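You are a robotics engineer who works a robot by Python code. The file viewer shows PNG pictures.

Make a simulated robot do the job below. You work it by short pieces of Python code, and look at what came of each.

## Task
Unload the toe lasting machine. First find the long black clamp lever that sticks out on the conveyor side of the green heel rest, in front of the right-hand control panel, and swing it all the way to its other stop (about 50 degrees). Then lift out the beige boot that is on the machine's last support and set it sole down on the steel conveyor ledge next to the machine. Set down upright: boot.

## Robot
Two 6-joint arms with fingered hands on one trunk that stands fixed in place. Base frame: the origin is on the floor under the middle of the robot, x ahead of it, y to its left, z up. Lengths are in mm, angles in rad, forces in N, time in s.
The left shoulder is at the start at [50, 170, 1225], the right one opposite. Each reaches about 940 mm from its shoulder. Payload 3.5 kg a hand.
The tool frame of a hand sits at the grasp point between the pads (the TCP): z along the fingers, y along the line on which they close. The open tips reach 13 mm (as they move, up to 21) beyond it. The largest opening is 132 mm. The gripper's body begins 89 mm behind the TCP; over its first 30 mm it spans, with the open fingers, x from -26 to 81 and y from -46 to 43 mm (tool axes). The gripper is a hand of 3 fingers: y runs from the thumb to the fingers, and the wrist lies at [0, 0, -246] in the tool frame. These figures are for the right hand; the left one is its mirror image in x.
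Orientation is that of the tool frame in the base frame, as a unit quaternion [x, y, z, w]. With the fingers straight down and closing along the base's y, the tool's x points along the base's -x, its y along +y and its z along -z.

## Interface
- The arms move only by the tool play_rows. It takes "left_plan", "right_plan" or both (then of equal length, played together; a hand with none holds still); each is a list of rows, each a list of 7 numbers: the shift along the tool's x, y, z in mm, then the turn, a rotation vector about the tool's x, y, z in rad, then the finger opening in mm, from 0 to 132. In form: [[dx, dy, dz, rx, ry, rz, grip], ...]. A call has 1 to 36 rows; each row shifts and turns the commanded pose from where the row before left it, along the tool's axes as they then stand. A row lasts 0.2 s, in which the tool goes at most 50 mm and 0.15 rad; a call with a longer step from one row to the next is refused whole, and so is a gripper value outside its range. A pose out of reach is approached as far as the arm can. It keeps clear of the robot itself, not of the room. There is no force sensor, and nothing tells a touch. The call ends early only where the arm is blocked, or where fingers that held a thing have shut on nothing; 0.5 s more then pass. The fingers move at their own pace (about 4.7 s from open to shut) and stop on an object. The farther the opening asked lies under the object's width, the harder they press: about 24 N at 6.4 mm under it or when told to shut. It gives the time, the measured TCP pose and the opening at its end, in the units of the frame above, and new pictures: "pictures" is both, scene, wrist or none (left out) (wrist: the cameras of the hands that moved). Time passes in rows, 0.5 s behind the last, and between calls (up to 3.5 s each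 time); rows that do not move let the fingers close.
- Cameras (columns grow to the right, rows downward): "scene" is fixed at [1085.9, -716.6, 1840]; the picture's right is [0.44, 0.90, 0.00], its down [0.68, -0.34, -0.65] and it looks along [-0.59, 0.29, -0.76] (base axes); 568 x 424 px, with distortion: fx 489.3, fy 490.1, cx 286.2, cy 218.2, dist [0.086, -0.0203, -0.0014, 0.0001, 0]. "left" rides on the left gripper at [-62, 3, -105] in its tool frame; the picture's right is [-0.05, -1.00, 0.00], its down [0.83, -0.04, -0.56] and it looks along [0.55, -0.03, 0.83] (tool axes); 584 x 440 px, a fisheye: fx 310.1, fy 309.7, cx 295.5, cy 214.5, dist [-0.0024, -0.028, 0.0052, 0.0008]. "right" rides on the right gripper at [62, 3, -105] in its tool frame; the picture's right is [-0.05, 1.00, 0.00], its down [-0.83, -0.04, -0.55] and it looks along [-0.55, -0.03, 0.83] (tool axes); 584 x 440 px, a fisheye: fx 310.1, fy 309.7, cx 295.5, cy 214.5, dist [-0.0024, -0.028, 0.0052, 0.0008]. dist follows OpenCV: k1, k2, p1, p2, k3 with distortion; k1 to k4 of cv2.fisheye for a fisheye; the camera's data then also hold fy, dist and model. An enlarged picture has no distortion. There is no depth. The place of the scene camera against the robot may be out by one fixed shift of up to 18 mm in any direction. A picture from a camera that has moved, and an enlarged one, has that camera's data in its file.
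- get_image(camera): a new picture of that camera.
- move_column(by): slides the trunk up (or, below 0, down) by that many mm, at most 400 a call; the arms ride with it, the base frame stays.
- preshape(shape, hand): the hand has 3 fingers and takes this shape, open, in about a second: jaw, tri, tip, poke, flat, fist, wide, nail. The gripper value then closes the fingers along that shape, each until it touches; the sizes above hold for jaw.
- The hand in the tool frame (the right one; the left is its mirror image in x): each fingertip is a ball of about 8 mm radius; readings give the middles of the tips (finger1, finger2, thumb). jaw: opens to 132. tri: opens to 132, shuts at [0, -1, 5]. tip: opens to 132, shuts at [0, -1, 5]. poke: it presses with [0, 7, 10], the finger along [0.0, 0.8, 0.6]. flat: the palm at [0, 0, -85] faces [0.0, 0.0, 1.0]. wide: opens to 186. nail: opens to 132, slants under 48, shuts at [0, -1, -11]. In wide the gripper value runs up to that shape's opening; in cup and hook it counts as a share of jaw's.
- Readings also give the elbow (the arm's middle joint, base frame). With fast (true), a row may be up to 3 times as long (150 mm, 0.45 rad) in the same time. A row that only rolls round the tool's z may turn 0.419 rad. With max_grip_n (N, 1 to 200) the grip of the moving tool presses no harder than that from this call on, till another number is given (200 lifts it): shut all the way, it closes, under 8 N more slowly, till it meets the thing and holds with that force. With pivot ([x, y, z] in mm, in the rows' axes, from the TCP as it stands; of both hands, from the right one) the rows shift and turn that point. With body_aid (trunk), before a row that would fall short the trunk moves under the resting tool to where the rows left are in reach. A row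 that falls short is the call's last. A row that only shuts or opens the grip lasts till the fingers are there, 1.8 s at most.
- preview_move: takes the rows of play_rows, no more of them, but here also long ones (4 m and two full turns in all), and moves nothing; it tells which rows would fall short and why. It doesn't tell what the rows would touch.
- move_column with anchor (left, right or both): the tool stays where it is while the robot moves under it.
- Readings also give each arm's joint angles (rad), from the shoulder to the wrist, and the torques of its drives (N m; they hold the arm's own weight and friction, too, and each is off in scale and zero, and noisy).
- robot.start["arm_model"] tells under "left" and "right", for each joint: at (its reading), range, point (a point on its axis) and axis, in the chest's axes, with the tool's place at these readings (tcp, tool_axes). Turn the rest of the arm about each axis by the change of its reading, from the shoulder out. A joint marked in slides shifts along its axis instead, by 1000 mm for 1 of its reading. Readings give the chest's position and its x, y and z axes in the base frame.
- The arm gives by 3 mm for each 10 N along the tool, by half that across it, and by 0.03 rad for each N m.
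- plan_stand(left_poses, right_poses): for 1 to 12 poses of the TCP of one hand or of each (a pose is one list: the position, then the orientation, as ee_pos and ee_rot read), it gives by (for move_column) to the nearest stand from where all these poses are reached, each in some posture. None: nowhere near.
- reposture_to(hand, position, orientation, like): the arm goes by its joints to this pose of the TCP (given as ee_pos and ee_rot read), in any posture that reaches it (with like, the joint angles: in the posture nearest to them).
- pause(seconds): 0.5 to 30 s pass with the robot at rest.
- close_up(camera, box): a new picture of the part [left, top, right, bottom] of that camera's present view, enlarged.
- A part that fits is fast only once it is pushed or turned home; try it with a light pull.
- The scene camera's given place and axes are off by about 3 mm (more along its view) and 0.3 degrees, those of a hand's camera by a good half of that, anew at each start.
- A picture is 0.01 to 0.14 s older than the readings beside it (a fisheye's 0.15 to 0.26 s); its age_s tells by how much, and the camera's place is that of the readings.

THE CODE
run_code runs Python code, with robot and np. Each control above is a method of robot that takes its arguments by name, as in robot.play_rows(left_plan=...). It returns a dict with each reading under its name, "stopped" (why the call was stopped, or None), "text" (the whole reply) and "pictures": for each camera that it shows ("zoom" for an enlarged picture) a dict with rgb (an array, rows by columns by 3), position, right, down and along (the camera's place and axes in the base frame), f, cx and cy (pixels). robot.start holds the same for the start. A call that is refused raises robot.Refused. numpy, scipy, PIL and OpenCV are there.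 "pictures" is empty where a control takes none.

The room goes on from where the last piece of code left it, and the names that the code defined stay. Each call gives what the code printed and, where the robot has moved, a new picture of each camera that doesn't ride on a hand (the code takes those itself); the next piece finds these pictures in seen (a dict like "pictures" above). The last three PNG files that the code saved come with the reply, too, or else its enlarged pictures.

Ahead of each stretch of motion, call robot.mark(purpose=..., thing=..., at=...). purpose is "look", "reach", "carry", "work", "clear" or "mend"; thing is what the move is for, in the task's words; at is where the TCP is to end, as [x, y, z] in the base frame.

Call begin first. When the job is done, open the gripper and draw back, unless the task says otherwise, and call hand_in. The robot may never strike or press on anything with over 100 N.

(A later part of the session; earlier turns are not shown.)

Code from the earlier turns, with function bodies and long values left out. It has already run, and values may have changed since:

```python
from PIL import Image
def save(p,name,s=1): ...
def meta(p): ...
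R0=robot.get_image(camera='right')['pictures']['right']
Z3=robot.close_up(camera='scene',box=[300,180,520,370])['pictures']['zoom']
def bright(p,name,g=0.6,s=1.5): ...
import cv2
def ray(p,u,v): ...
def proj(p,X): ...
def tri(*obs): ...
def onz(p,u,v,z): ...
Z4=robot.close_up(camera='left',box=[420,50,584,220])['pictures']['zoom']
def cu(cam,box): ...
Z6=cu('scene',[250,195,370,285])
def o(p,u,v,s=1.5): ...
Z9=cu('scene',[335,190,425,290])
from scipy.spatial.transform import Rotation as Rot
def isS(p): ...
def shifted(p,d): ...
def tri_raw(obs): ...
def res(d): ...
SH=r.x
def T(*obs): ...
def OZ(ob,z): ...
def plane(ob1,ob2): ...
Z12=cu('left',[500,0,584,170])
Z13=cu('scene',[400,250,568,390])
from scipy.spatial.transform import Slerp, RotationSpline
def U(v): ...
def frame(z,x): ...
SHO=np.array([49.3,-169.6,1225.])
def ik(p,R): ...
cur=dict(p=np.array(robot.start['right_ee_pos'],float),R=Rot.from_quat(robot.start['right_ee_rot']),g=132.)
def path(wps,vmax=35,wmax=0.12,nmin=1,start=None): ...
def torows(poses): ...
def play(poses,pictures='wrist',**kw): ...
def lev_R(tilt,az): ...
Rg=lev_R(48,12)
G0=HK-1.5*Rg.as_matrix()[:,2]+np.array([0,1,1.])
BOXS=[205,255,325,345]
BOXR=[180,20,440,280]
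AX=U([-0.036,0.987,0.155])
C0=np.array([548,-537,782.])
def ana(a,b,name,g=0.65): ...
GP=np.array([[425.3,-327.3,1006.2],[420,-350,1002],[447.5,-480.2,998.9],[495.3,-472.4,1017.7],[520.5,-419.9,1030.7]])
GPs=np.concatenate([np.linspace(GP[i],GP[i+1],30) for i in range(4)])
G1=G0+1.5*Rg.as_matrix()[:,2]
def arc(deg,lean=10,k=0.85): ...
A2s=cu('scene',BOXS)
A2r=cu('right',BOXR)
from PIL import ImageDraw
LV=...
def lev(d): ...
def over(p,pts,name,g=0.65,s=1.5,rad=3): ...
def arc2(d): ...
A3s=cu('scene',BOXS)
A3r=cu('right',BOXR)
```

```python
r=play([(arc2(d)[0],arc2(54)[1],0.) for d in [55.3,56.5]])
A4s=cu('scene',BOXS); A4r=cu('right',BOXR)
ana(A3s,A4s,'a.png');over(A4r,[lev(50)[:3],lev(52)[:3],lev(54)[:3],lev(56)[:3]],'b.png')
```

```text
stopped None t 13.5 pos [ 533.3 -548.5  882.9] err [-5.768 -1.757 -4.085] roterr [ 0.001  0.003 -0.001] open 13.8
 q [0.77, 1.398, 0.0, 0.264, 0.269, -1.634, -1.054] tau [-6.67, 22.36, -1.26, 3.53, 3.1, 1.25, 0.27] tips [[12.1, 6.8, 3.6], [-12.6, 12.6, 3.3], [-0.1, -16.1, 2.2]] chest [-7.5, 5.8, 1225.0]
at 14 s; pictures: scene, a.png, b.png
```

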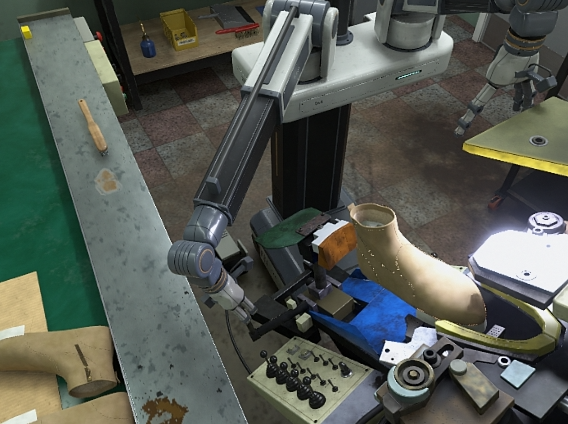

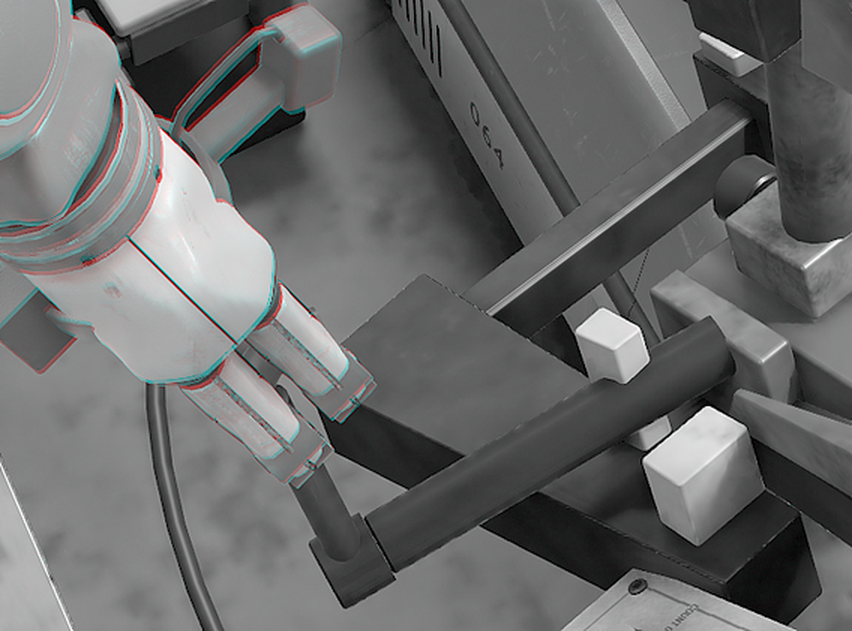

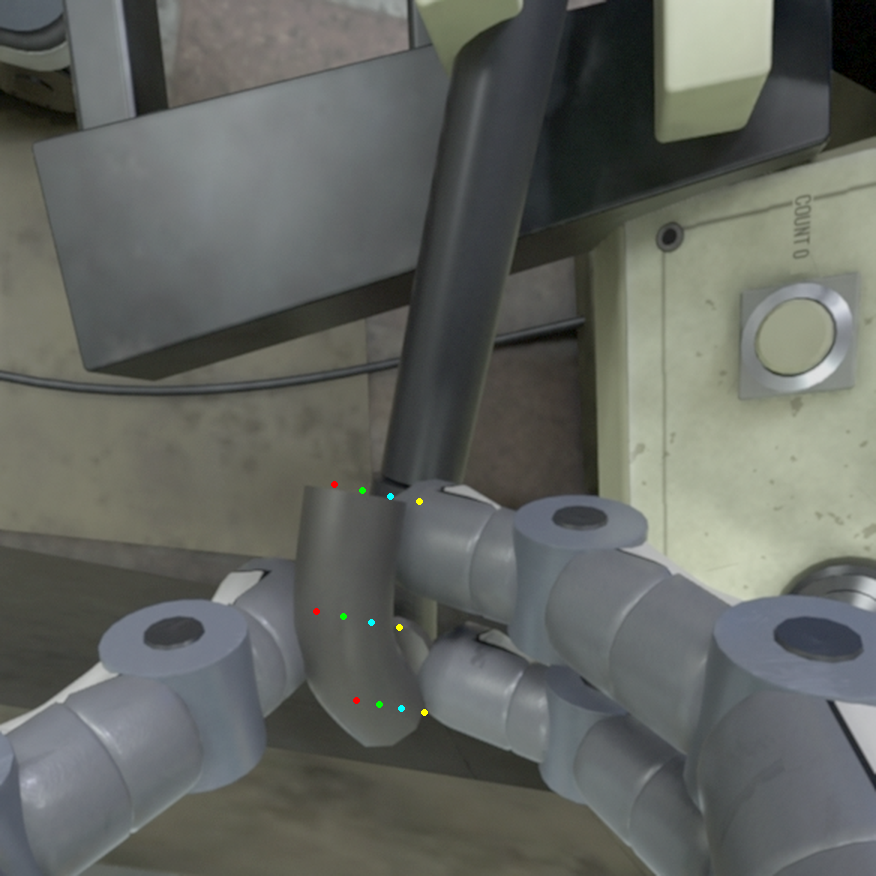

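```python
def onplane(ob,p0,n):
    oo,d=ray(shifted(ob[0],SH),ob[1],ob[2]); return oo+d*((np.array(p0)-oo)@n)/(d@n)
for az in (17,20.8,25):
    a=np.radians(az); F=np.array([np.cos(a),np.sin(a),0]); N=np.array([-np.sin(a),np.cos(a),0]); p0=np.array([563,-323.,1148])
    print('az',az)
    for n,ob in [('tab',o(Z9,240,92)),('rimback',o(Z9,262,113)),('rimfront',o(Z9,510,198)),('vamp',o(Z9,570,345)),('toe seam',o(Z13,430,320)),('toe bottom',o(Z13,428,362))]:
        X=onplane(ob,p0,N); print(' ',n,X.round(0),round((X-p0)@F))
    for n,ob,w in [('ball seam',o(Z13,130,268),-45),('ball bottom',o(Z13,131,305),-45),('heel seam bottom',o(Z9,422,597),-30),('waist seam end',o(Z9,515,522),-35)]:
        X=onplane(ob,p0+w*N,N); print(' ',n,X.round(0),round((X-p0)@F))
Z21=cu('scene',[330,180,530,370]); bright(Z21,'a.png',0.8,2)
```

```text
az 17
  tab [ 563. -323. 1148.] 0
  rimback [ 571. -320. 1146.] 9
  rimfront [ 655. -295. 1181.] 96
  vamp [ 684. -286. 1142.] 126
  toe seam [ 852. -235. 1100.] 303
  toe bottom [ 859. -232. 1077.] 310
  ball seam [ 773. -306. 1071.] 206
  ball bottom [ 779. -304. 1049.] 212
  heel seam bottom [ 684. -318. 1033.] 117
  waist seam end [ 709. -315. 1105.] 142
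az 20.8
  tab [ 563. -323. 1148.] 0
  rimback [ 571. -320. 1145.] 9
  rimfront [ 650. -290. 1173.] 93
  vamp [ 678. -279. 1131.] 123
  toe seam [ 844. -216. 1072.] 300
  toe bottom [ 851. -214. 1047.] 308
  ball seam [ 765. -294. 1049.] 199
  ball bottom [ 770. -292. 1026.] 205
  heel seam bottom [ 678. -312. 1020.] 111
  waist seam end [ 702. -308. 1091.] 136
az 25
  tab [ 563. -323. 1148.] 0
  rimback [ 570. -320. 1144.] 8
  rimfront [ 645. -285. 1165.] 91
  vamp [ 671. -273. 1119.] 119
  toe seam [ 835. -196. 1041.] 300
  toe bottom [ 841. -193. 1015.] 307
  ball seam [ 756. -283. 1027.] 192
  ball bottom [ 761. -280. 1003.] 198
  heel seam bottom [ 672. -305. 1008.] 106
  waist seam end [ 695. -300. 1077.] 130
at 14 s; pictures: a.png
```

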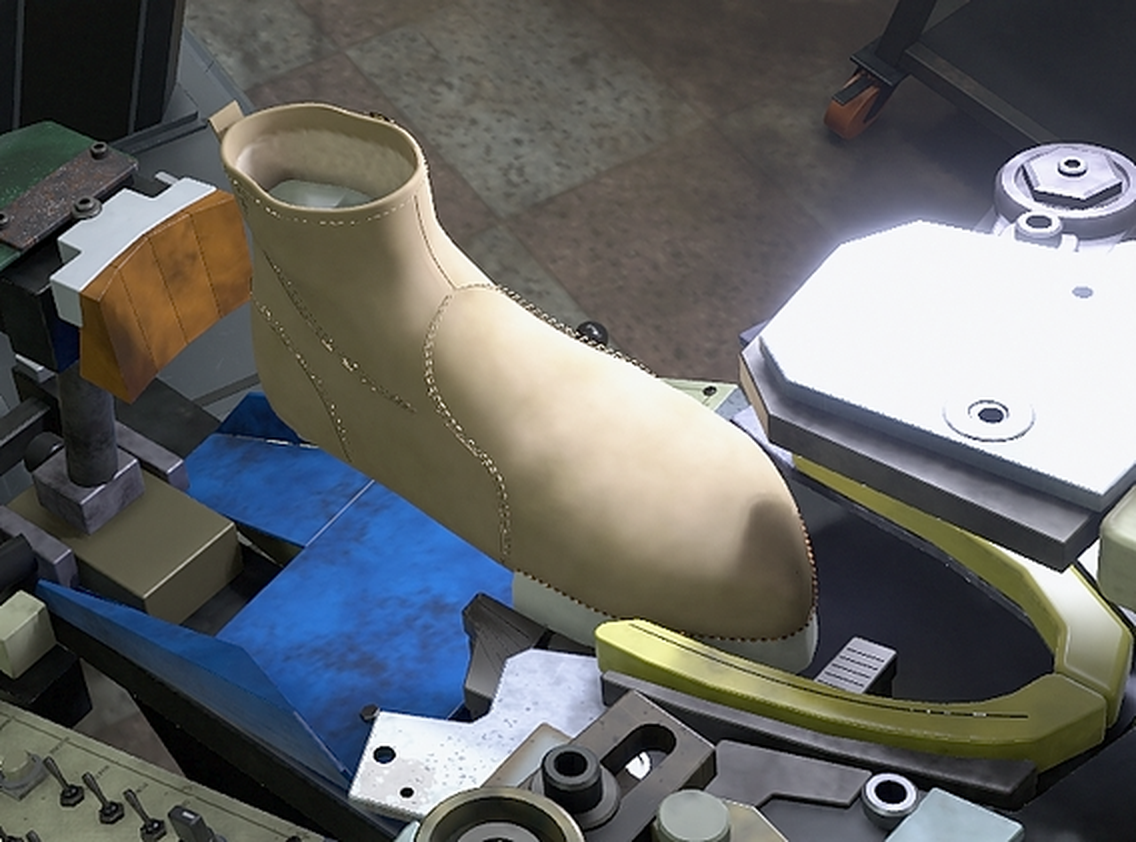

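```python
Rc=cur['R']; zc=Rc.as_matrix()[:,2]
prel=np.array([534.,-547.5,885])
rel=[(cur['p']*0.5+prel*0.5,Rc,24.),(prel,Rc,34.),(prel,Rc,42.)]
W1=np.array([565,-490,1165.]); RW1=frame([0.22,0.25,-0.94],[-0.77,-0.64,0])
sl=Slerp([0,1],Rot.concatenate([Rc,RW1]))
up=path([(prel-55*zc,Rc,56),(np.array([540,-560,1050.]),sl(0.38),95),(W1,RW1,132)],vmax=32,wmax=0.135,start=dict(p=prel,R=Rc,g=42))
for p,R,g in up:
    c=p+R.apply([70,3,-116]); f=p+R.apply([[12,g/2+12,5],[12,g/2+25,-30]])
    print(p.round(0),round(g),ik(p,R),'cam',round(np.linalg.norm(GPs-c,axis=1).min()-22),'f',round(np.linalg.norm(GPs[:,None]-f,axis=2).min()-11))
print(robot.preview_move(right_plan=torows(rel+up))['text'])
```

```text
[ 534. -552.  896.] 45 {'w': array([ 526., -636., 1127.]), 'd': 675, 'az': -44, 'el': -8, 'q5': np.float64(0.27), 'bend': np.float64(1.65), 'q7': np.float64(-1.06)} cam 37 f 123
[ 533. -561.  916.] 50 {'w': array([ 526., -646., 1147.]), 'd': 678, 'az': -45, 'el': -7, 'q5': np.float64(0.27), 'bend': np.float64(1.68), 'q7': np.float64(-1.06)} cam 52 f 117
[ 532. -566.  943.] 58 {'w': array([ 525., -650., 1174.]), 'd': 678, 'az': -45, 'el': -4, 'q5': np.float64(0.27), 'bend': np.float64(1.72), 'q7': np.float64(-1.09)} cam 69 f 109
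[ 533. -566.  966.] 64 {'w': array([ 525., -645., 1198.]), 'd': 673, 'az': -45, 'el': -2, 'q5': np.float64(0.26), 'bend': np.float64(1.74), 'q7': np.float64(-1.21)} cam 83 f 96
[ 534. -565.  987.] 71 {'w': array([ 524., -641., 1221.]), 'd': 669, 'az': -45, 'el': 0, 'q5': np.float64(0.25), 'bend': np.float64(1.76), 'q7': np.float64(-1.33)} cam 98 f 84
[ 536. -564. 1007.] 78 {'w': array([ 524., -636., 1242.]), 'd': 666, 'az': -45, 'el': 1, 'q5': np.float64(0.25), 'bend': np.float64(1.77), 'q7': np.float64(-1.45)} cam 113 f 76
[ 537. -563. 1025.] 85 {'w': array([ 523., -632., 1260.]), 'd': 663, 'az': -44, 'el': 3, 'q5': np.float64(0.25), 'bend': np.float64(1.78), 'q7': np.float64(-1.57)} cam 128 f 73
[ 539. -561. 1042.] 91 {'w': array([ 522., -627., 1278.]), 'd': 660, 'az': -44, 'el': 5, 'q5': np.float64(0.25), 'bend': np.float64(1.79), 'q7': np.float64(-1.69)} cam 142 f 72
[ 541. -559. 1057.] 97 {'w': array([ 521., -623., 1294.]), 'd': 658, 'az': -44, 'el': 6, 'q5': np.float64(0.25), 'bend': np.float64(1.79), 'q7': np.float64(-1.81)} cam 155 f 74
[ 543. -556. 1072.] 101 {'w': array([ 519., -617., 1309.]), 'd': 655, 'az': -44, 'el': 7, 'q5': np.float64(0.26), 'bend': np.float64(1.8), 'q7': np.float64(-1.93)} cam 167 f 77
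[ 545. -551. 1086.] 105 {'w': array([ 518., -611., 1323.]), 'd': 651, 'az': -43, 'el': 9, 'q5': np.float64(0.26), 'bend': np.float64(1.8), 'q7': np.float64(-2.05)} cam 178 f 82
[ 547. -545. 1100.] 109 {'w': array([ 516., -604., 1337.]), 'd': 647, 'az': -43, 'el': 10, 'q5': np.float64(0.27), 'bend': np.float64(1.81), 'q7': np.float64(-2.17)} cam 189 f 87
[ 550. -538. 1113.] 112 {'w': array([ 515., -596., 1350.]), 'd': 643, 'az': -43, 'el': 11, 'q5': np.float64(0.28), 'bend': np.float64(1.81), 'q7': np.float64(-2.29)} cam 198 f 93
[ 552. -530. 1126.] 116 {'w': array([ 513., -588., 1361.]), 'd': 639, 'az': -42, 'el': 12, 'q5': np.float64(0.29), 'bend': np.float64(1.82), 'q7': np.float64(-2.4)} cam 206 f 100
[ 555. -521. 1137.] 120 {'w': array([ 512., -579., 1372.]), 'd': 635, 'az': -42, 'el': 13, 'q5': np.float64(0.31), 'bend': np.float64(1.82), 'q7': np.float64(-2.51)} cam 212 f 106
[ 558. -512. 1147.] 124 {'w': array([ 511., -570., 1382.]), 'd': 631, 'az': -41, 'el': 14, 'q5': np.float64(0.32), 'bend': np.float64(1.82), 'q7': np.float64(-2.63)} cam 218 f 111
[ 562. -501. 1157.] 128 {'w': array([ 511., -561., 1390.]), 'd': 627, 'az': -40, 'el': 15, 'q5': np.float64(0.34), 'bend': np.float64(1.82), 'q7': np.float64(-2.74)} cam 223 f 116
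[ 564. -494. 1162.] 131 {'w': array([ 511., -555., 1395.]), 'd': 625, 'az': -40, 'el': 16, 'q5': np.float64(0.35), 'bend': np.float64(1.82), 'q7': np.float64(-2.82)} cam 226 f 119
[ 565. -490. 1165.] 132 {'w': array([ 511., -552., 1397.]), 'd': 623, 'az': -40, 'el': 16, 'q5': np.float64(0.35), 'bend': np.float64(1.82), 'q7': np.float64(-2.85)} cam 227 f 121
every row is in reach
right fingertips at the last pose, as now bent (base frame): [[554.0, -492.0, 1155.0], [568.0, -475.0, 1164.0], [577.0, -503.0, 1159.0]]
at 14 s; pictures: scene
```

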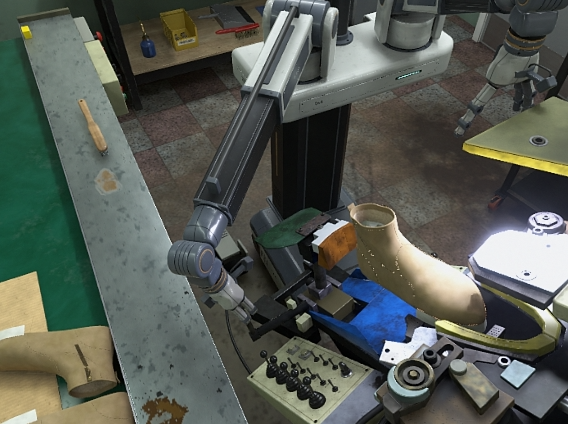

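```python
robot.mark(purpose='clear',thing='black clamp lever',at=[float(x) for x in W1])
rel=[(cur['p']*0.5+prel*0.5,Rc,24.),(prel,Rc,30.),(prel,Rc,40.)]
r=play(rel+up)
R3=r['pictures']['right']
A5s=cu('scene',BOXS)
over(A5s,[lev(51.5)],'a.png'); bright(R3,'b.png',0.8,2)
Z22=cu('right',[160,60,460,360]); bright(Z22,'c.png',0.75,2)
```

```text
stopped None t 18.9 pos [ 566.1 -489.8 1163.4] err [ 1.1  0.2 -1.6] roterr [ 0.001 -0.002  0.005] open 130.3
 q [0.695, 1.833, 0.0, 0.211, 0.356, -1.817, -2.864] tau [-0.41, 13.26, -0.64, 7.46, 0.25, 0.28, 0.32] tips [[12.4, 74.9, 5.1], [-11.6, 73.8, 5.0], [0.0, -75.2, 4.6]] chest [-7.0, 7.2, 1225.0]
at 19 s; pictures: scene, a.png, b.png, c.png
```

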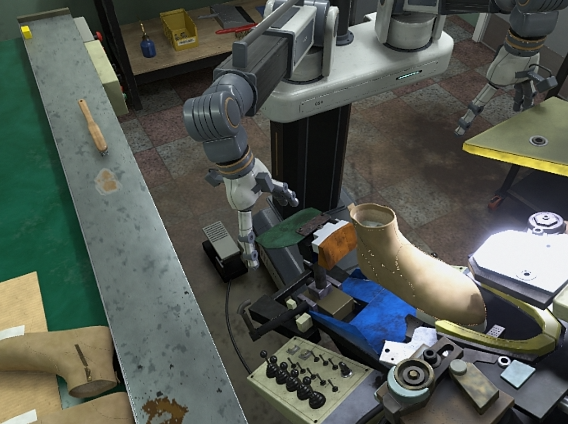

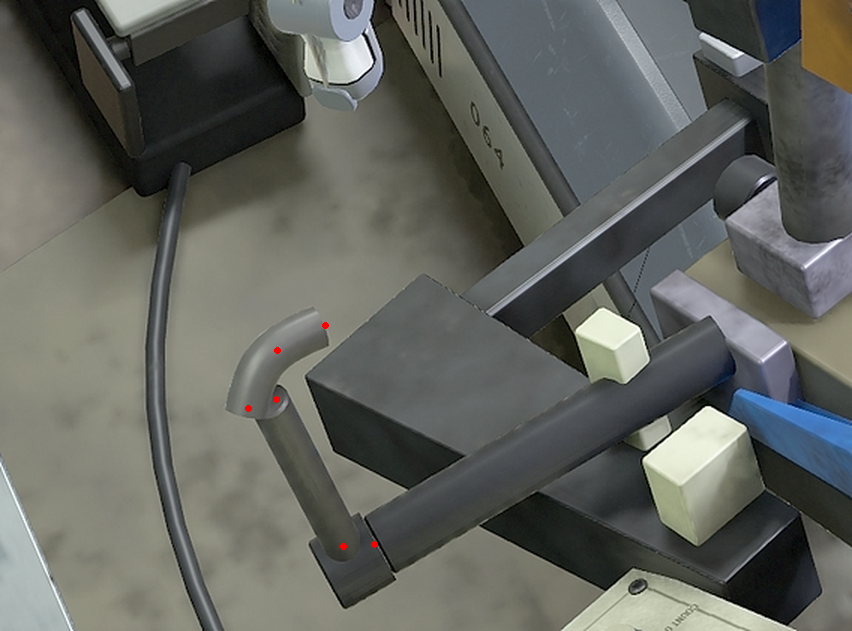

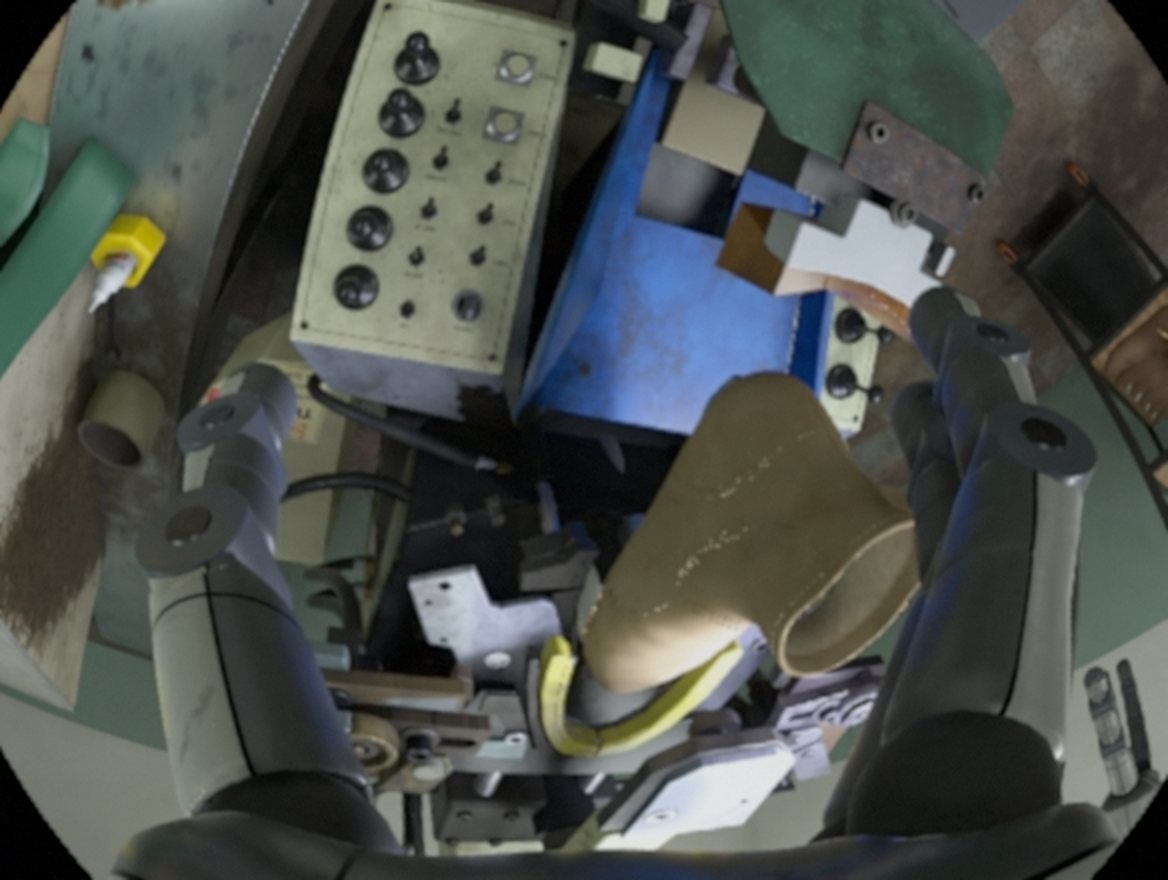

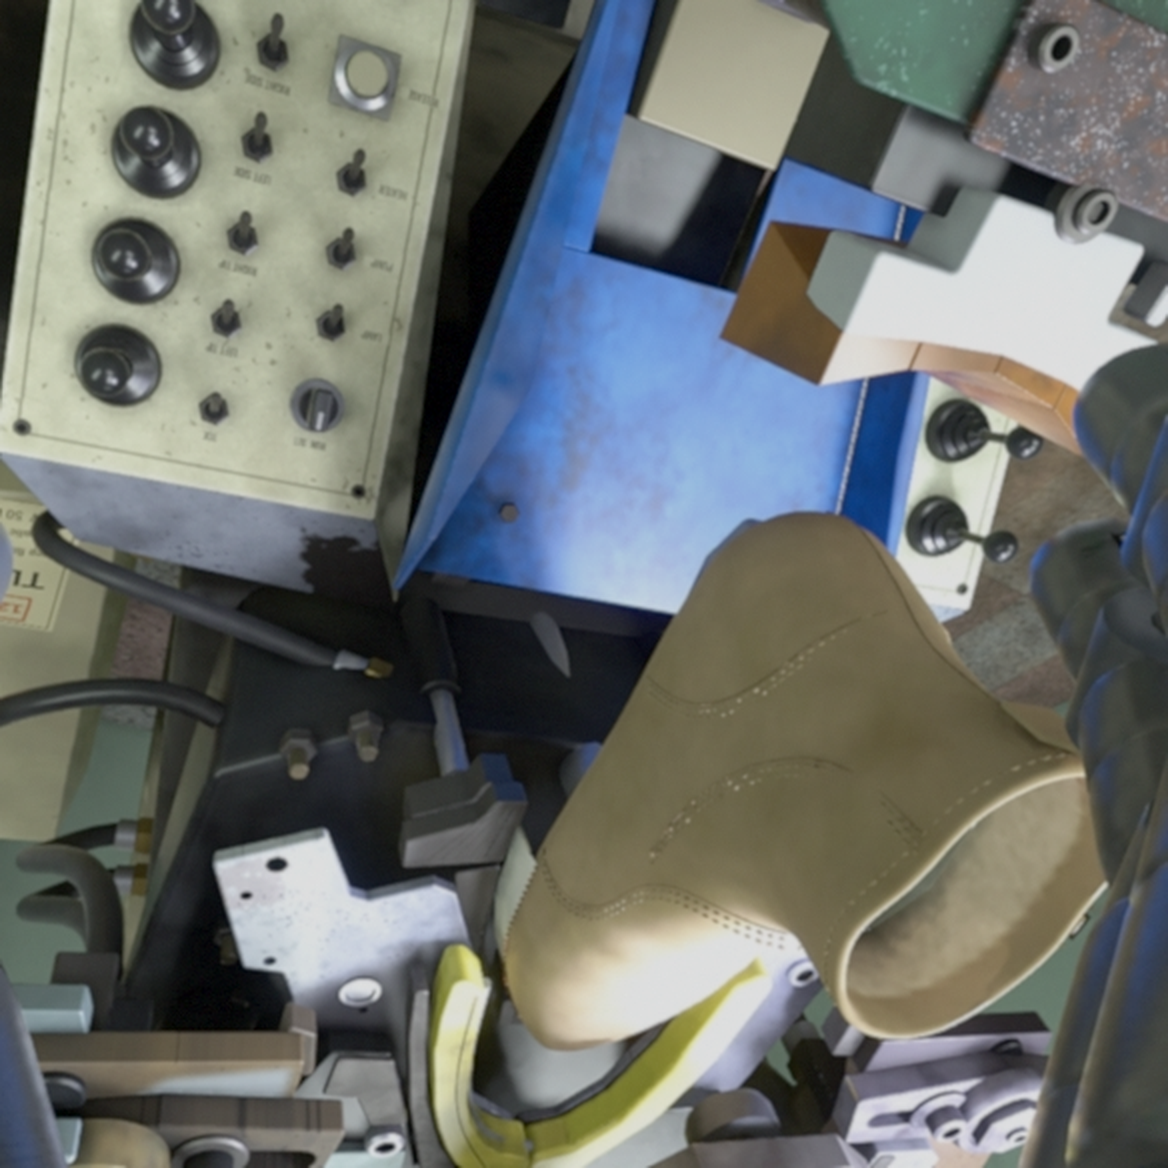

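```python
Z23=cu('right',[280,175,465,360]); bright(Z23,'a.png',0.75,2)
Z24=cu('scene',[340,195,470,325]); bright(Z24,'b.png',0.85,2)
Z25=cu('right',[230,230,330,330]); bright(Z25,'c.png',0.55,1.5)
```

```text
at 19 s; pictures: a.png, b.png, c.png
```

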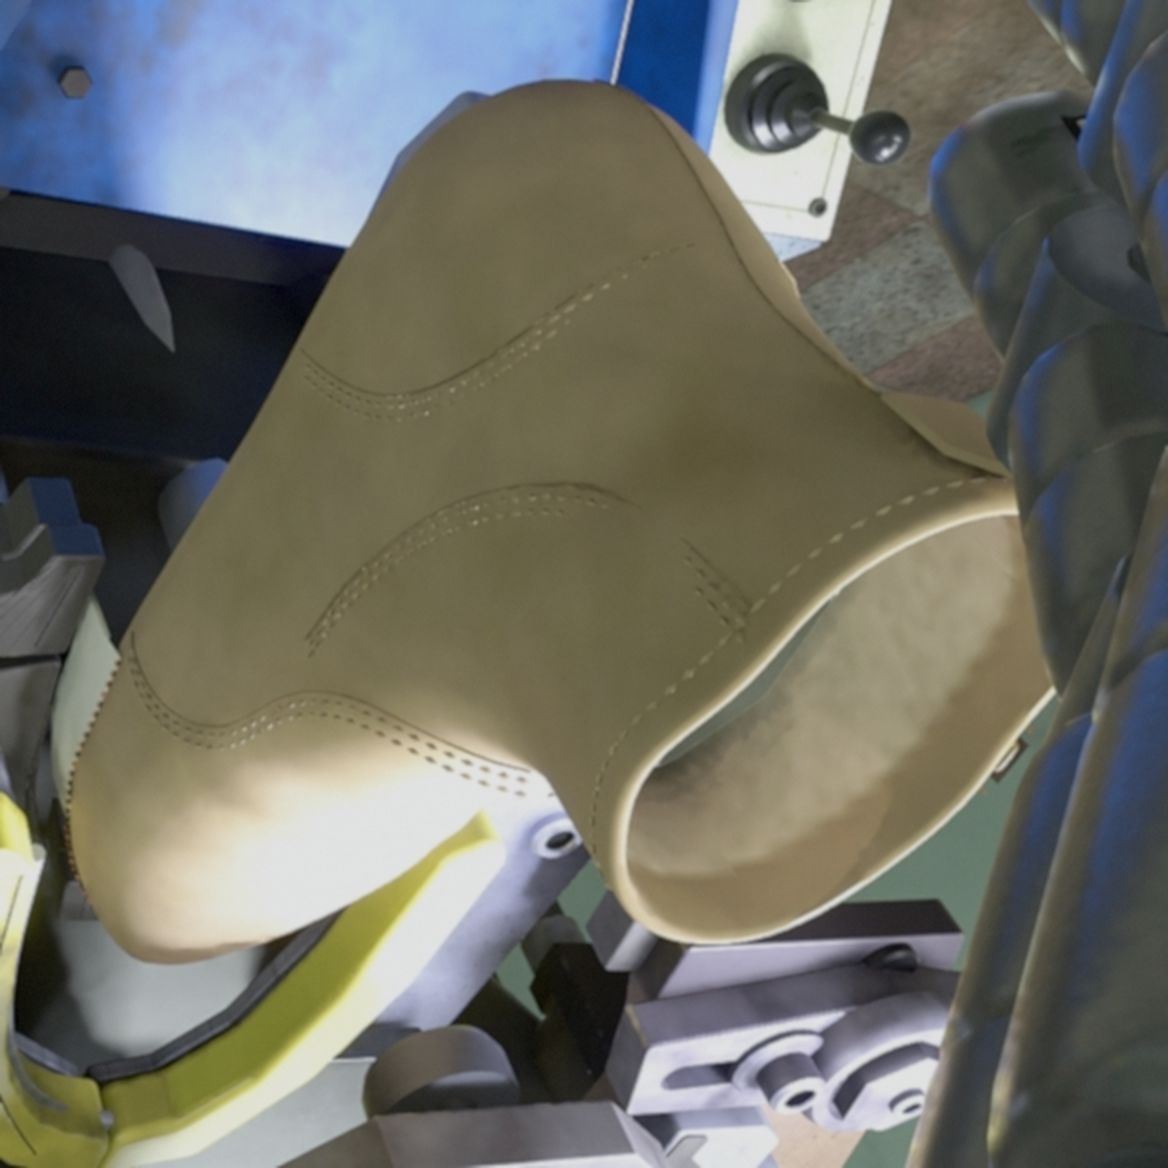

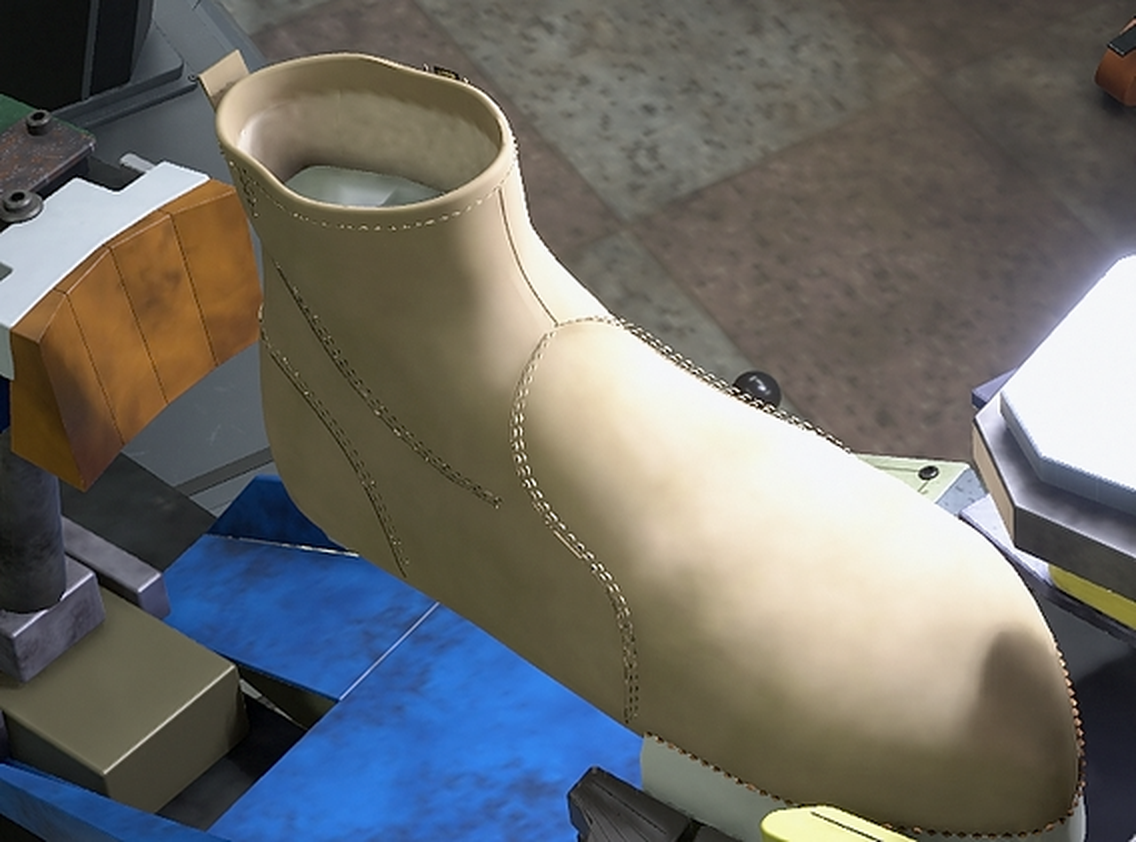

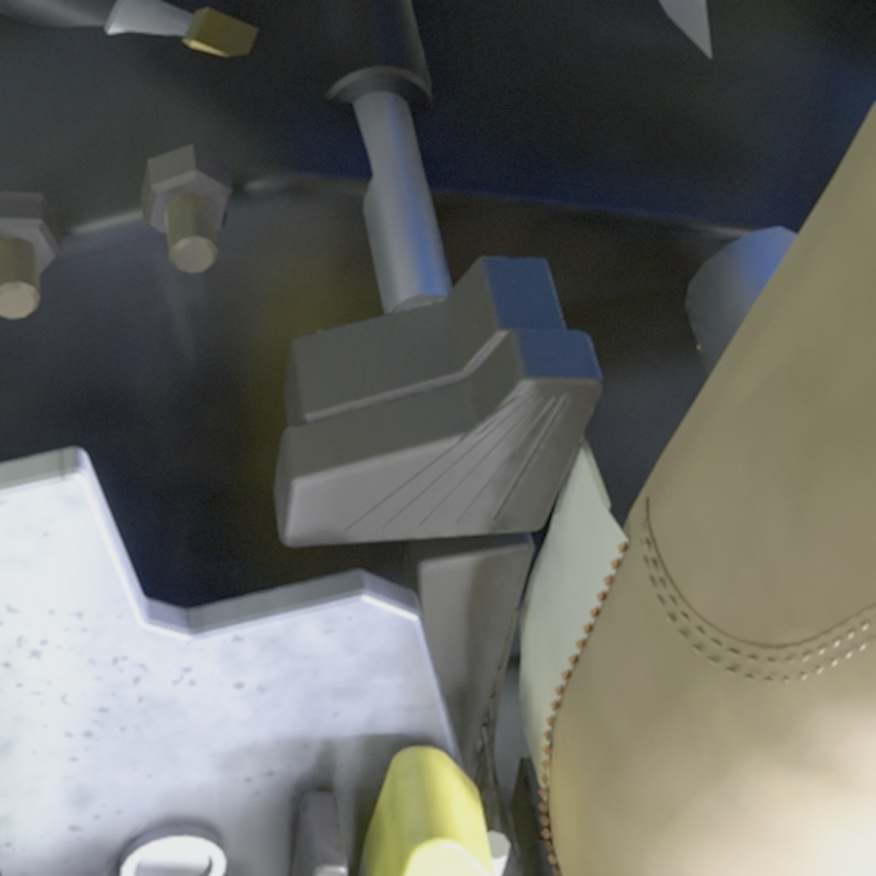

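```python
def o2(p,u,v): return o(p,u,v,2)
a=np.radians(20.8); F=np.array([np.cos(a),np.sin(a),0]); N=np.array([-np.sin(a),np.cos(a),0]); P0=np.array([563,-323.,0])
def loc(X): X=np.array(X)-P0; return np.stack([X@F,X@N,X[...,2]],-1).round(1)
def show(n,*ob):
    X,e=T(*ob); print(n,X,loc(X),e); return X
show('check screwR',o(Z6,357,236),o2(Z22,1063,44))
show('heel seam bot',o2(Z24,402,575),o2(Z23,302,351))
show('waist seam end',o2(Z24,497,507),o2(Z23,306,638))
show('vamp seam bot',o2(Z24,624,722),o2(Z23,133,632))
show('skirt top',o2(Z24,644,735),o2(Z23,120,657))
show('skirt bot',o2(Z24,643,784),o(Z25,583,443))
show('vamp top',o2(Z24,557,324),o2(Z23,552,780))
show('zip',o2(Z24,446,68),o2(Z23,1012,764),o(Z4,850,437))
show('short seam',o2(Z24,243,172),o2(Z23,745,622))
show('yellow end',o(Z13,235,322),o2(Z22,458,970))
show('hole',o(Z3,353,566),o2(Z22,277,863))
show('white plate corner',o(Z13,384,38),(R0,397,376))
show('white plate hole',o(Z13,618,106),(R0,331,409))
show('pincer',o(Z13,96,291),o(Z25,599,380))
def curve(pa,A,pb,B,sa=2,sb=2):
    B=np.array(B,float); Bd=np.concatenate([np.linspace(B[i],B[i+1],25) for i in range(len(B)-1)]); out=[]
    for uv in A:
        c=[T(o(pa,*uv,sa),o(pb,*b,sb)) for b in Bd]; e=np.array([x[1][0] for x in c]); k=np.where(e==e.min())[0]; X=c[k[len(k)//2]][0]; out.append(X); print('  ',uv,X,loc(X),e.min())
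    return np.array(out)
print('vamp seam'); VS=curve(Z24,[(540,338),(520,375),(510,425),(515,465),(540,515),(580,557),(610,600),(623,655)],Z23,[(133,632),(138,675),(165,715),(210,733),(250,715),(285,697),(320,691),(360,702),(410,725),(470,752),(530,770),(556,782)])
print('mid seam'); MS=curve(Z24,[(278,272),(302,320),(340,372),(385,425),(440,470)],Z23,[(306,638),(335,590),(380,548),(440,507),(500,487),(570,483),(635,505)])
print('heel seam'); HS=curve(Z24,[(268,350),(300,395),(335,440),(365,490),(388,535)],Z23,[(302,351),(340,382),(390,394),(440,385),(500,350),(570,298),(650,255),(695,243)])
print('rim near'); RN=curve(Z24,[(222,130),(245,160),(280,192),(325,208),(380,212),(430,204),(475,186),(503,155)],Z23,[(1015,503),(950,515),(880,548),(810,605),(745,678),(680,730),(635,775),(618,840),(625,895),(660,930),(720,940)])
print('rim far'); RF=curve(Z24,[(503,120),(480,92),(440,76),(400,66),(360,55)],Z23,[(660,930),(720,940),(790,922),(870,878),(960,810),(1020,735),(1052,690)])
```

```text
check screwR [ 491.5 -391.8 1034.8] [ -91.3  -38.9 1034.8] [0.4, 0.4]
heel seam bot [ 692.1 -327.8 1056.4] [ 119.   -50.3 1056.4] [1.2, 1.2]
waist seam end [ 712.2 -319.5 1112.3] [ 140.7  -49.7 1112.3] [1.1, 1.1]
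vamp seam bot [ 772.9 -314.1 1086.2] [ 199.4  -66.2 1086.2] [1.6, 1.6]
skirt top [ 779.8 -313.2 1089.6] [ 206.2  -67.8 1089.6] [1.8, 1.8]
skirt bot [ 785.9 -314.3 1072.3] [ 211.5  -71.  1072.3] [1.0, 1.0]
vamp top [ 684.9 -287.4 1145.1] [ 126.6  -10.  1145.1] [1.3, 1.3]
zip [ 606.5 -274.6 1164.8] [  57.9   29.8 1164.8] [0.8, 0.9, 0.9]
short seam [ 606.8 -342.4 1155.2] [  34.1  -33.7 1155.2] [0.6, 0.6]
yellow end [ 829.  -313.7 1119.3] [ 252.   -85.8 1119.3] [2.7, 2.7]
hole [ 822.7 -403.3 1090.6] [ 214.3 -167.3 1090.6] [1.9, 1.9]
white plate corner [ 803.3 -330.9 1193.1] [ 221.8  -92.7 1193.1] [78.6, 78.6]
white plate hole [ 869.9 -388.2 1247.6] [ 263.7 -169.9 1247.6] [128.5, 128.5]
pincer [ 773.9 -320.6 1067.7] [ 198.   -72.6 1067.7] [1.6, 1.6]
vamp seam
   (540, 338) [ 687.  -294.7 1143.2] [ 126.   -17.6 1143.2] 0.0
   (520, 375) [ 692.6 -304.2 1138.7] [ 127.8  -28.4 1138.7] 0.0
   (510, 425) [ 701.3 -311.9 1131. ] [ 133.2  -38.7 1131. ] 0.1
   (515, 465) [ 710.  -315.1 1125. ] [ 140.2  -44.8 1125. ] 0.1
   (540, 515) [ 724.9 -316.5 1121.4] [ 153.7  -51.4 1121.4] 0.0
   (580, 557) [ 740.4 -314.1 1120. ] [ 169.   -54.7 1120. ] 0.0
   (610, 600) [ 753.7 -313.  1116.7] [ 181.8  -58.4 1116.7] 0.0
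   (623, 655) [ 765.  -314.6 1106.6] [ 191.8  -63.9 1106.6] 0.0
mid seam
   (278, 272) [ 624.2 -337.9 1126.2] [  51.9  -35.7 1126.2] 0.1
   (302, 320) [ 637.  -336.8 1117.9] [  64.3  -39.2 1117.9] 0.1
   (340, 372) [ 654.2 -334.  1111.8] [  81.3  -42.7 1111.8] 0.0
   (385, 425) [ 675.3 -332.5 1111.2] [ 101.6  -48.8 1111.2] 0.0
   (440, 470) [ 698.7 -330.8 1118.2] [ 124.1  -55.5 1118.2] 0.1
heel seam
   (268, 350) [ 625.2 -337.3 1090. ] [  53.1  -35.5 1090. ] 0.1
   (300, 395) [ 644.4 -338.4 1091.6] [  70.6  -43.3 1091.6] 0.1
   (335, 440) [ 659.9 -335.5 1086.7] [  86.1  -46.1 1086.7] 0.1
   (365, 490) [ 673.7 -332.7 1077.5] [ 100.   -48.4 1077.5] 0.0
   (388, 535) [ 684.3 -329.9 1066.4] [ 110.9  -49.5 1066.4] 0.0
rim near
   (222, 130) [ 619.6 -362.  1195.4] [  39.1  -56.6 1195.4] 0.0
   (245, 160) [ 626.5 -358.1 1188.1] [  46.9  -55.4 1188.1] 0.0
   (280, 192) [ 628.4 -345.8 1170.7] [  53.   -44.5 1170.7] 0.3
   (325, 208) [ 635.7 -335.1 1166.7] [  63.7  -37.1 1166.7] 0.7
   (380, 212) [ 646.  -324.4 1169.2] [  77.1  -30.8 1169.2] 0.0
   (430, 204) [ 655.1 -315.7 1177.7] [  88.7  -25.9 1177.7] 0.0
   (475, 186) [ 657.4 -303.3 1181.3] [  95.2  -15.1 1181.3] 0.0
   (503, 155) [ 608.  -246.8 1113.6] [  69.1   55.3 1113.6] 0.1
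rim far
   (503, 120) [ 638.6 -280.6 1178. ] [  85.7   12.8 1178. ] 0.1
   (480, 92) [ 623.6 -277.1 1172.8] [  72.9   21.4 1172.8] 0.0
   (440, 76) [ 612.5 -282.8 1171.3] [  60.5   20.  1171.3] 0.0
   (400, 66) [ 602.3 -289.1 1168.6] [  48.8   17.7 1168.6] 0.0
   (360, 55) [ 590.3 -294.1 1163.9] [  35.8   17.3 1163.9] 0.0
at 19 s; pictures: none, as the robot has not moved
```

```python
a=np.radians(16.3); F=np.array([np.cos(a),np.sin(a),0]); N=np.array([-np.sin(a),np.cos(a),0]); P0=np.array([563,-323.,0]); ZZ=np.array([0,0,1.])
for n,c in (('VS',VS),('MS',MS),('HS',HS),('RN',RN[3:7]),('RF',RF)): print(n,loc(c).tolist())
for X in ([692.1,-327.8,1056.4],[772.9,-314.1,1086.2],[779.8,-313.2,1089.6],[785.9,-314.3,1072.3],[606.5,-274.6,1164.8],[606.8,-342.4,1155.2],[670.4,-204.7,1321.8],[829,-313.7,1119.3],[773.9,-320.6,1067.7],[569.7,-381.6,1053.9],[594.8,-375.5,1002.4],[505.1,-352.1,1039.2]): print(X,loc(X))
def rect(p,w,name,g=0.8,k=2.5):
    f=np.arange(-40,380,1/k); z=np.arange(1260,960,-1/k); ff,zz=np.meshgrid(f,z)
    X=P0+ff[...,None]*F+w*N+zz[...,None]*ZZ
    uv=proj(shifted(p,SH),X.reshape(-1,3)).reshape(*ff.shape,2).astype(np.float32)
    im=cv2.remap(((np.asarray(p['rgb'])/255.)**g*255).astype(np.uint8),uv[...,0],uv[...,1],cv2.INTER_LINEAR)
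    for v in range(0,380,50): cv2.line(im,(int((v+40)*k),0),(int((v+40)*k),im.shape[0]),(255,0,0),1); cv2.putText(im,str(v),(int((v+40)*k)+2,12),0,0.45,(255,0,0))
    for v in range(1000,1260,50): cv2.line(im,(0,int((1260-v)*k)),(im.shape[1],int((1260-v)*k)),(255,0,0),1); cv2.putText(im,str(v),(2,int((1260-v)*k)-2),0,0.45,(255,0,0))
    Image.fromarray(im).save(name)
rect(Z22,0,'a.png');rect(Z21,0,'b.png');rect(Z12,0,'c.png',1.3)
```

```text
VS [[127.0, -7.6, 1143.2], [129.7, -18.3, 1138.7], [135.9, -28.2, 1131.0], [143.3, -33.7, 1125.0], [157.2, -39.2, 1121.4], [172.8, -41.2, 1120.0], [185.8, -43.9, 1116.7], [196.2, -48.6, 1106.6]]
MS [[54.6, -31.5, 1126.2], [67.2, -34.0, 1117.9], [84.4, -36.2, 1111.8], [105.1, -40.6, 1111.2], [128.1, -45.6, 1118.2]]
HS [[55.7, -31.2, 1090.0], [73.8, -37.6, 1091.6], [89.5, -39.2, 1086.7], [103.5, -40.4, 1077.5], [114.5, -40.7, 1066.4]]
RN [[66.4, -32.0, 1166.7], [79.3, -24.6, 1169.2], [90.4, -18.8, 1177.7], [96.1, -7.6, 1181.3]]
RF [[84.5, 19.5, 1178.0], [71.0, 27.0, 1172.8], [58.8, 24.7, 1171.3], [47.2, 21.5, 1168.6], [34.3, 20.1, 1163.9]]
[692.1, -327.8, 1056.4] [ 122.6  -40.8 1056.4]
[772.9, -314.1, 1086.2] [ 204.   -50.4 1086.2]
[779.8, -313.2, 1089.6] [ 210.8  -51.4 1089.6]
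[785.9, -314.3, 1072.3] [ 216.4  -54.2 1072.3]
[606.5, -274.6, 1164.8] [  55.3   34.2 1164.8]
[606.8, -342.4, 1155.2] [  36.6  -30.9 1155.2]
[670.4, -204.7, 1321.8] [ 136.3   83.4 1321.8]
[829, -313.7, 1119.3] [ 257.9  -65.7 1119.3]
[773.9, -320.6, 1067.7] [ 203.1  -56.9 1067.7]
[569.7, -381.6, 1053.9] [ -10.   -58.1 1053.9]
[594.8, -375.5, 1002.4] [  15.8  -59.3 1002.4]
[505.1, -352.1, 1039.2] [ -63.7  -11.7 1039.2]
at 19 s; pictures: a.png, b.png, c.png
```

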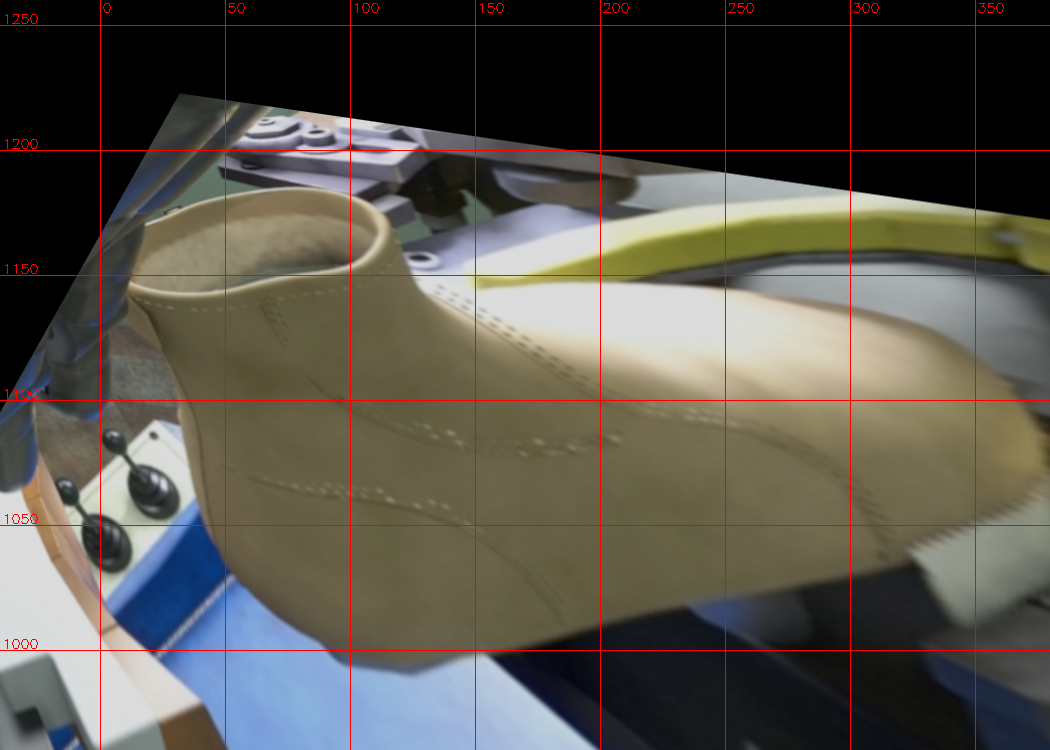

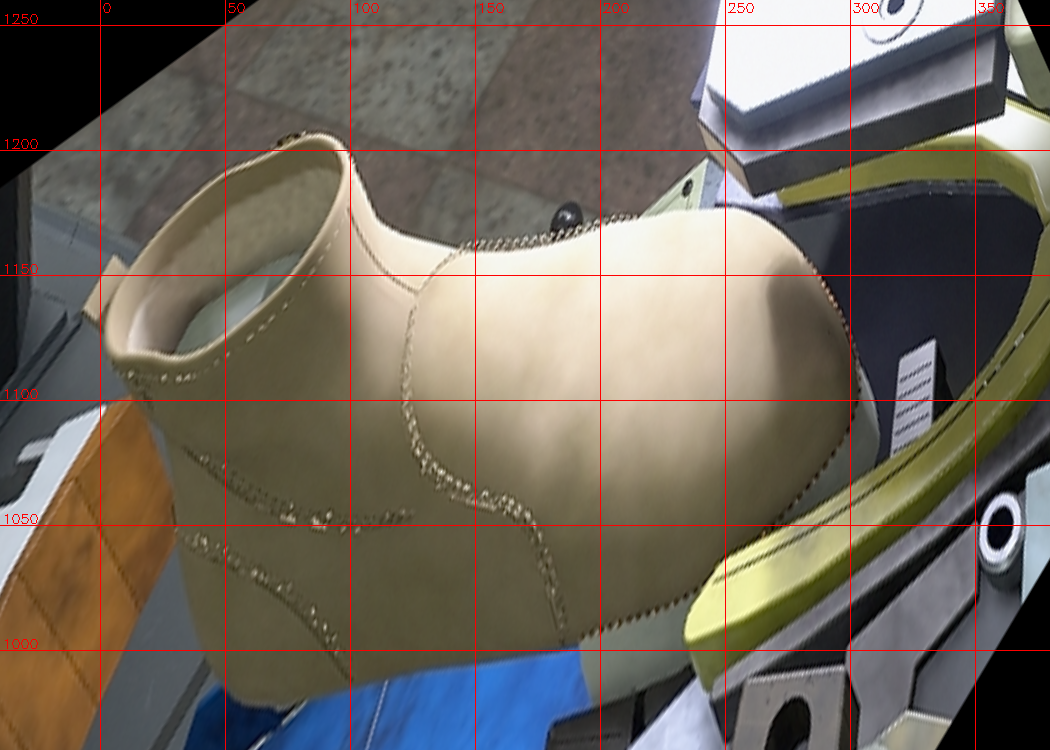

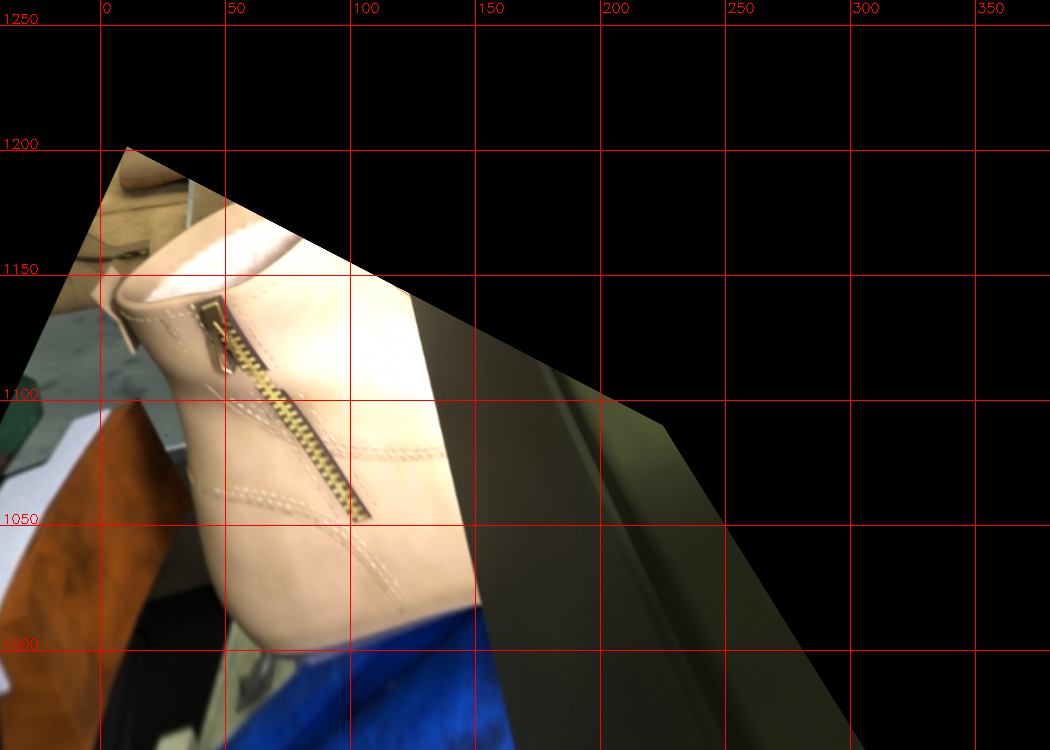

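```python
Z26=cu('right',[260,300,440,430]); bright(Z26,'d.png',1,1.5)
Z27=cu('scene',[0,310,130,410]); bright(Z27,'e.png',0.9,1.5)
```

```text
at 19 s; pictures: d.png, e.png
```

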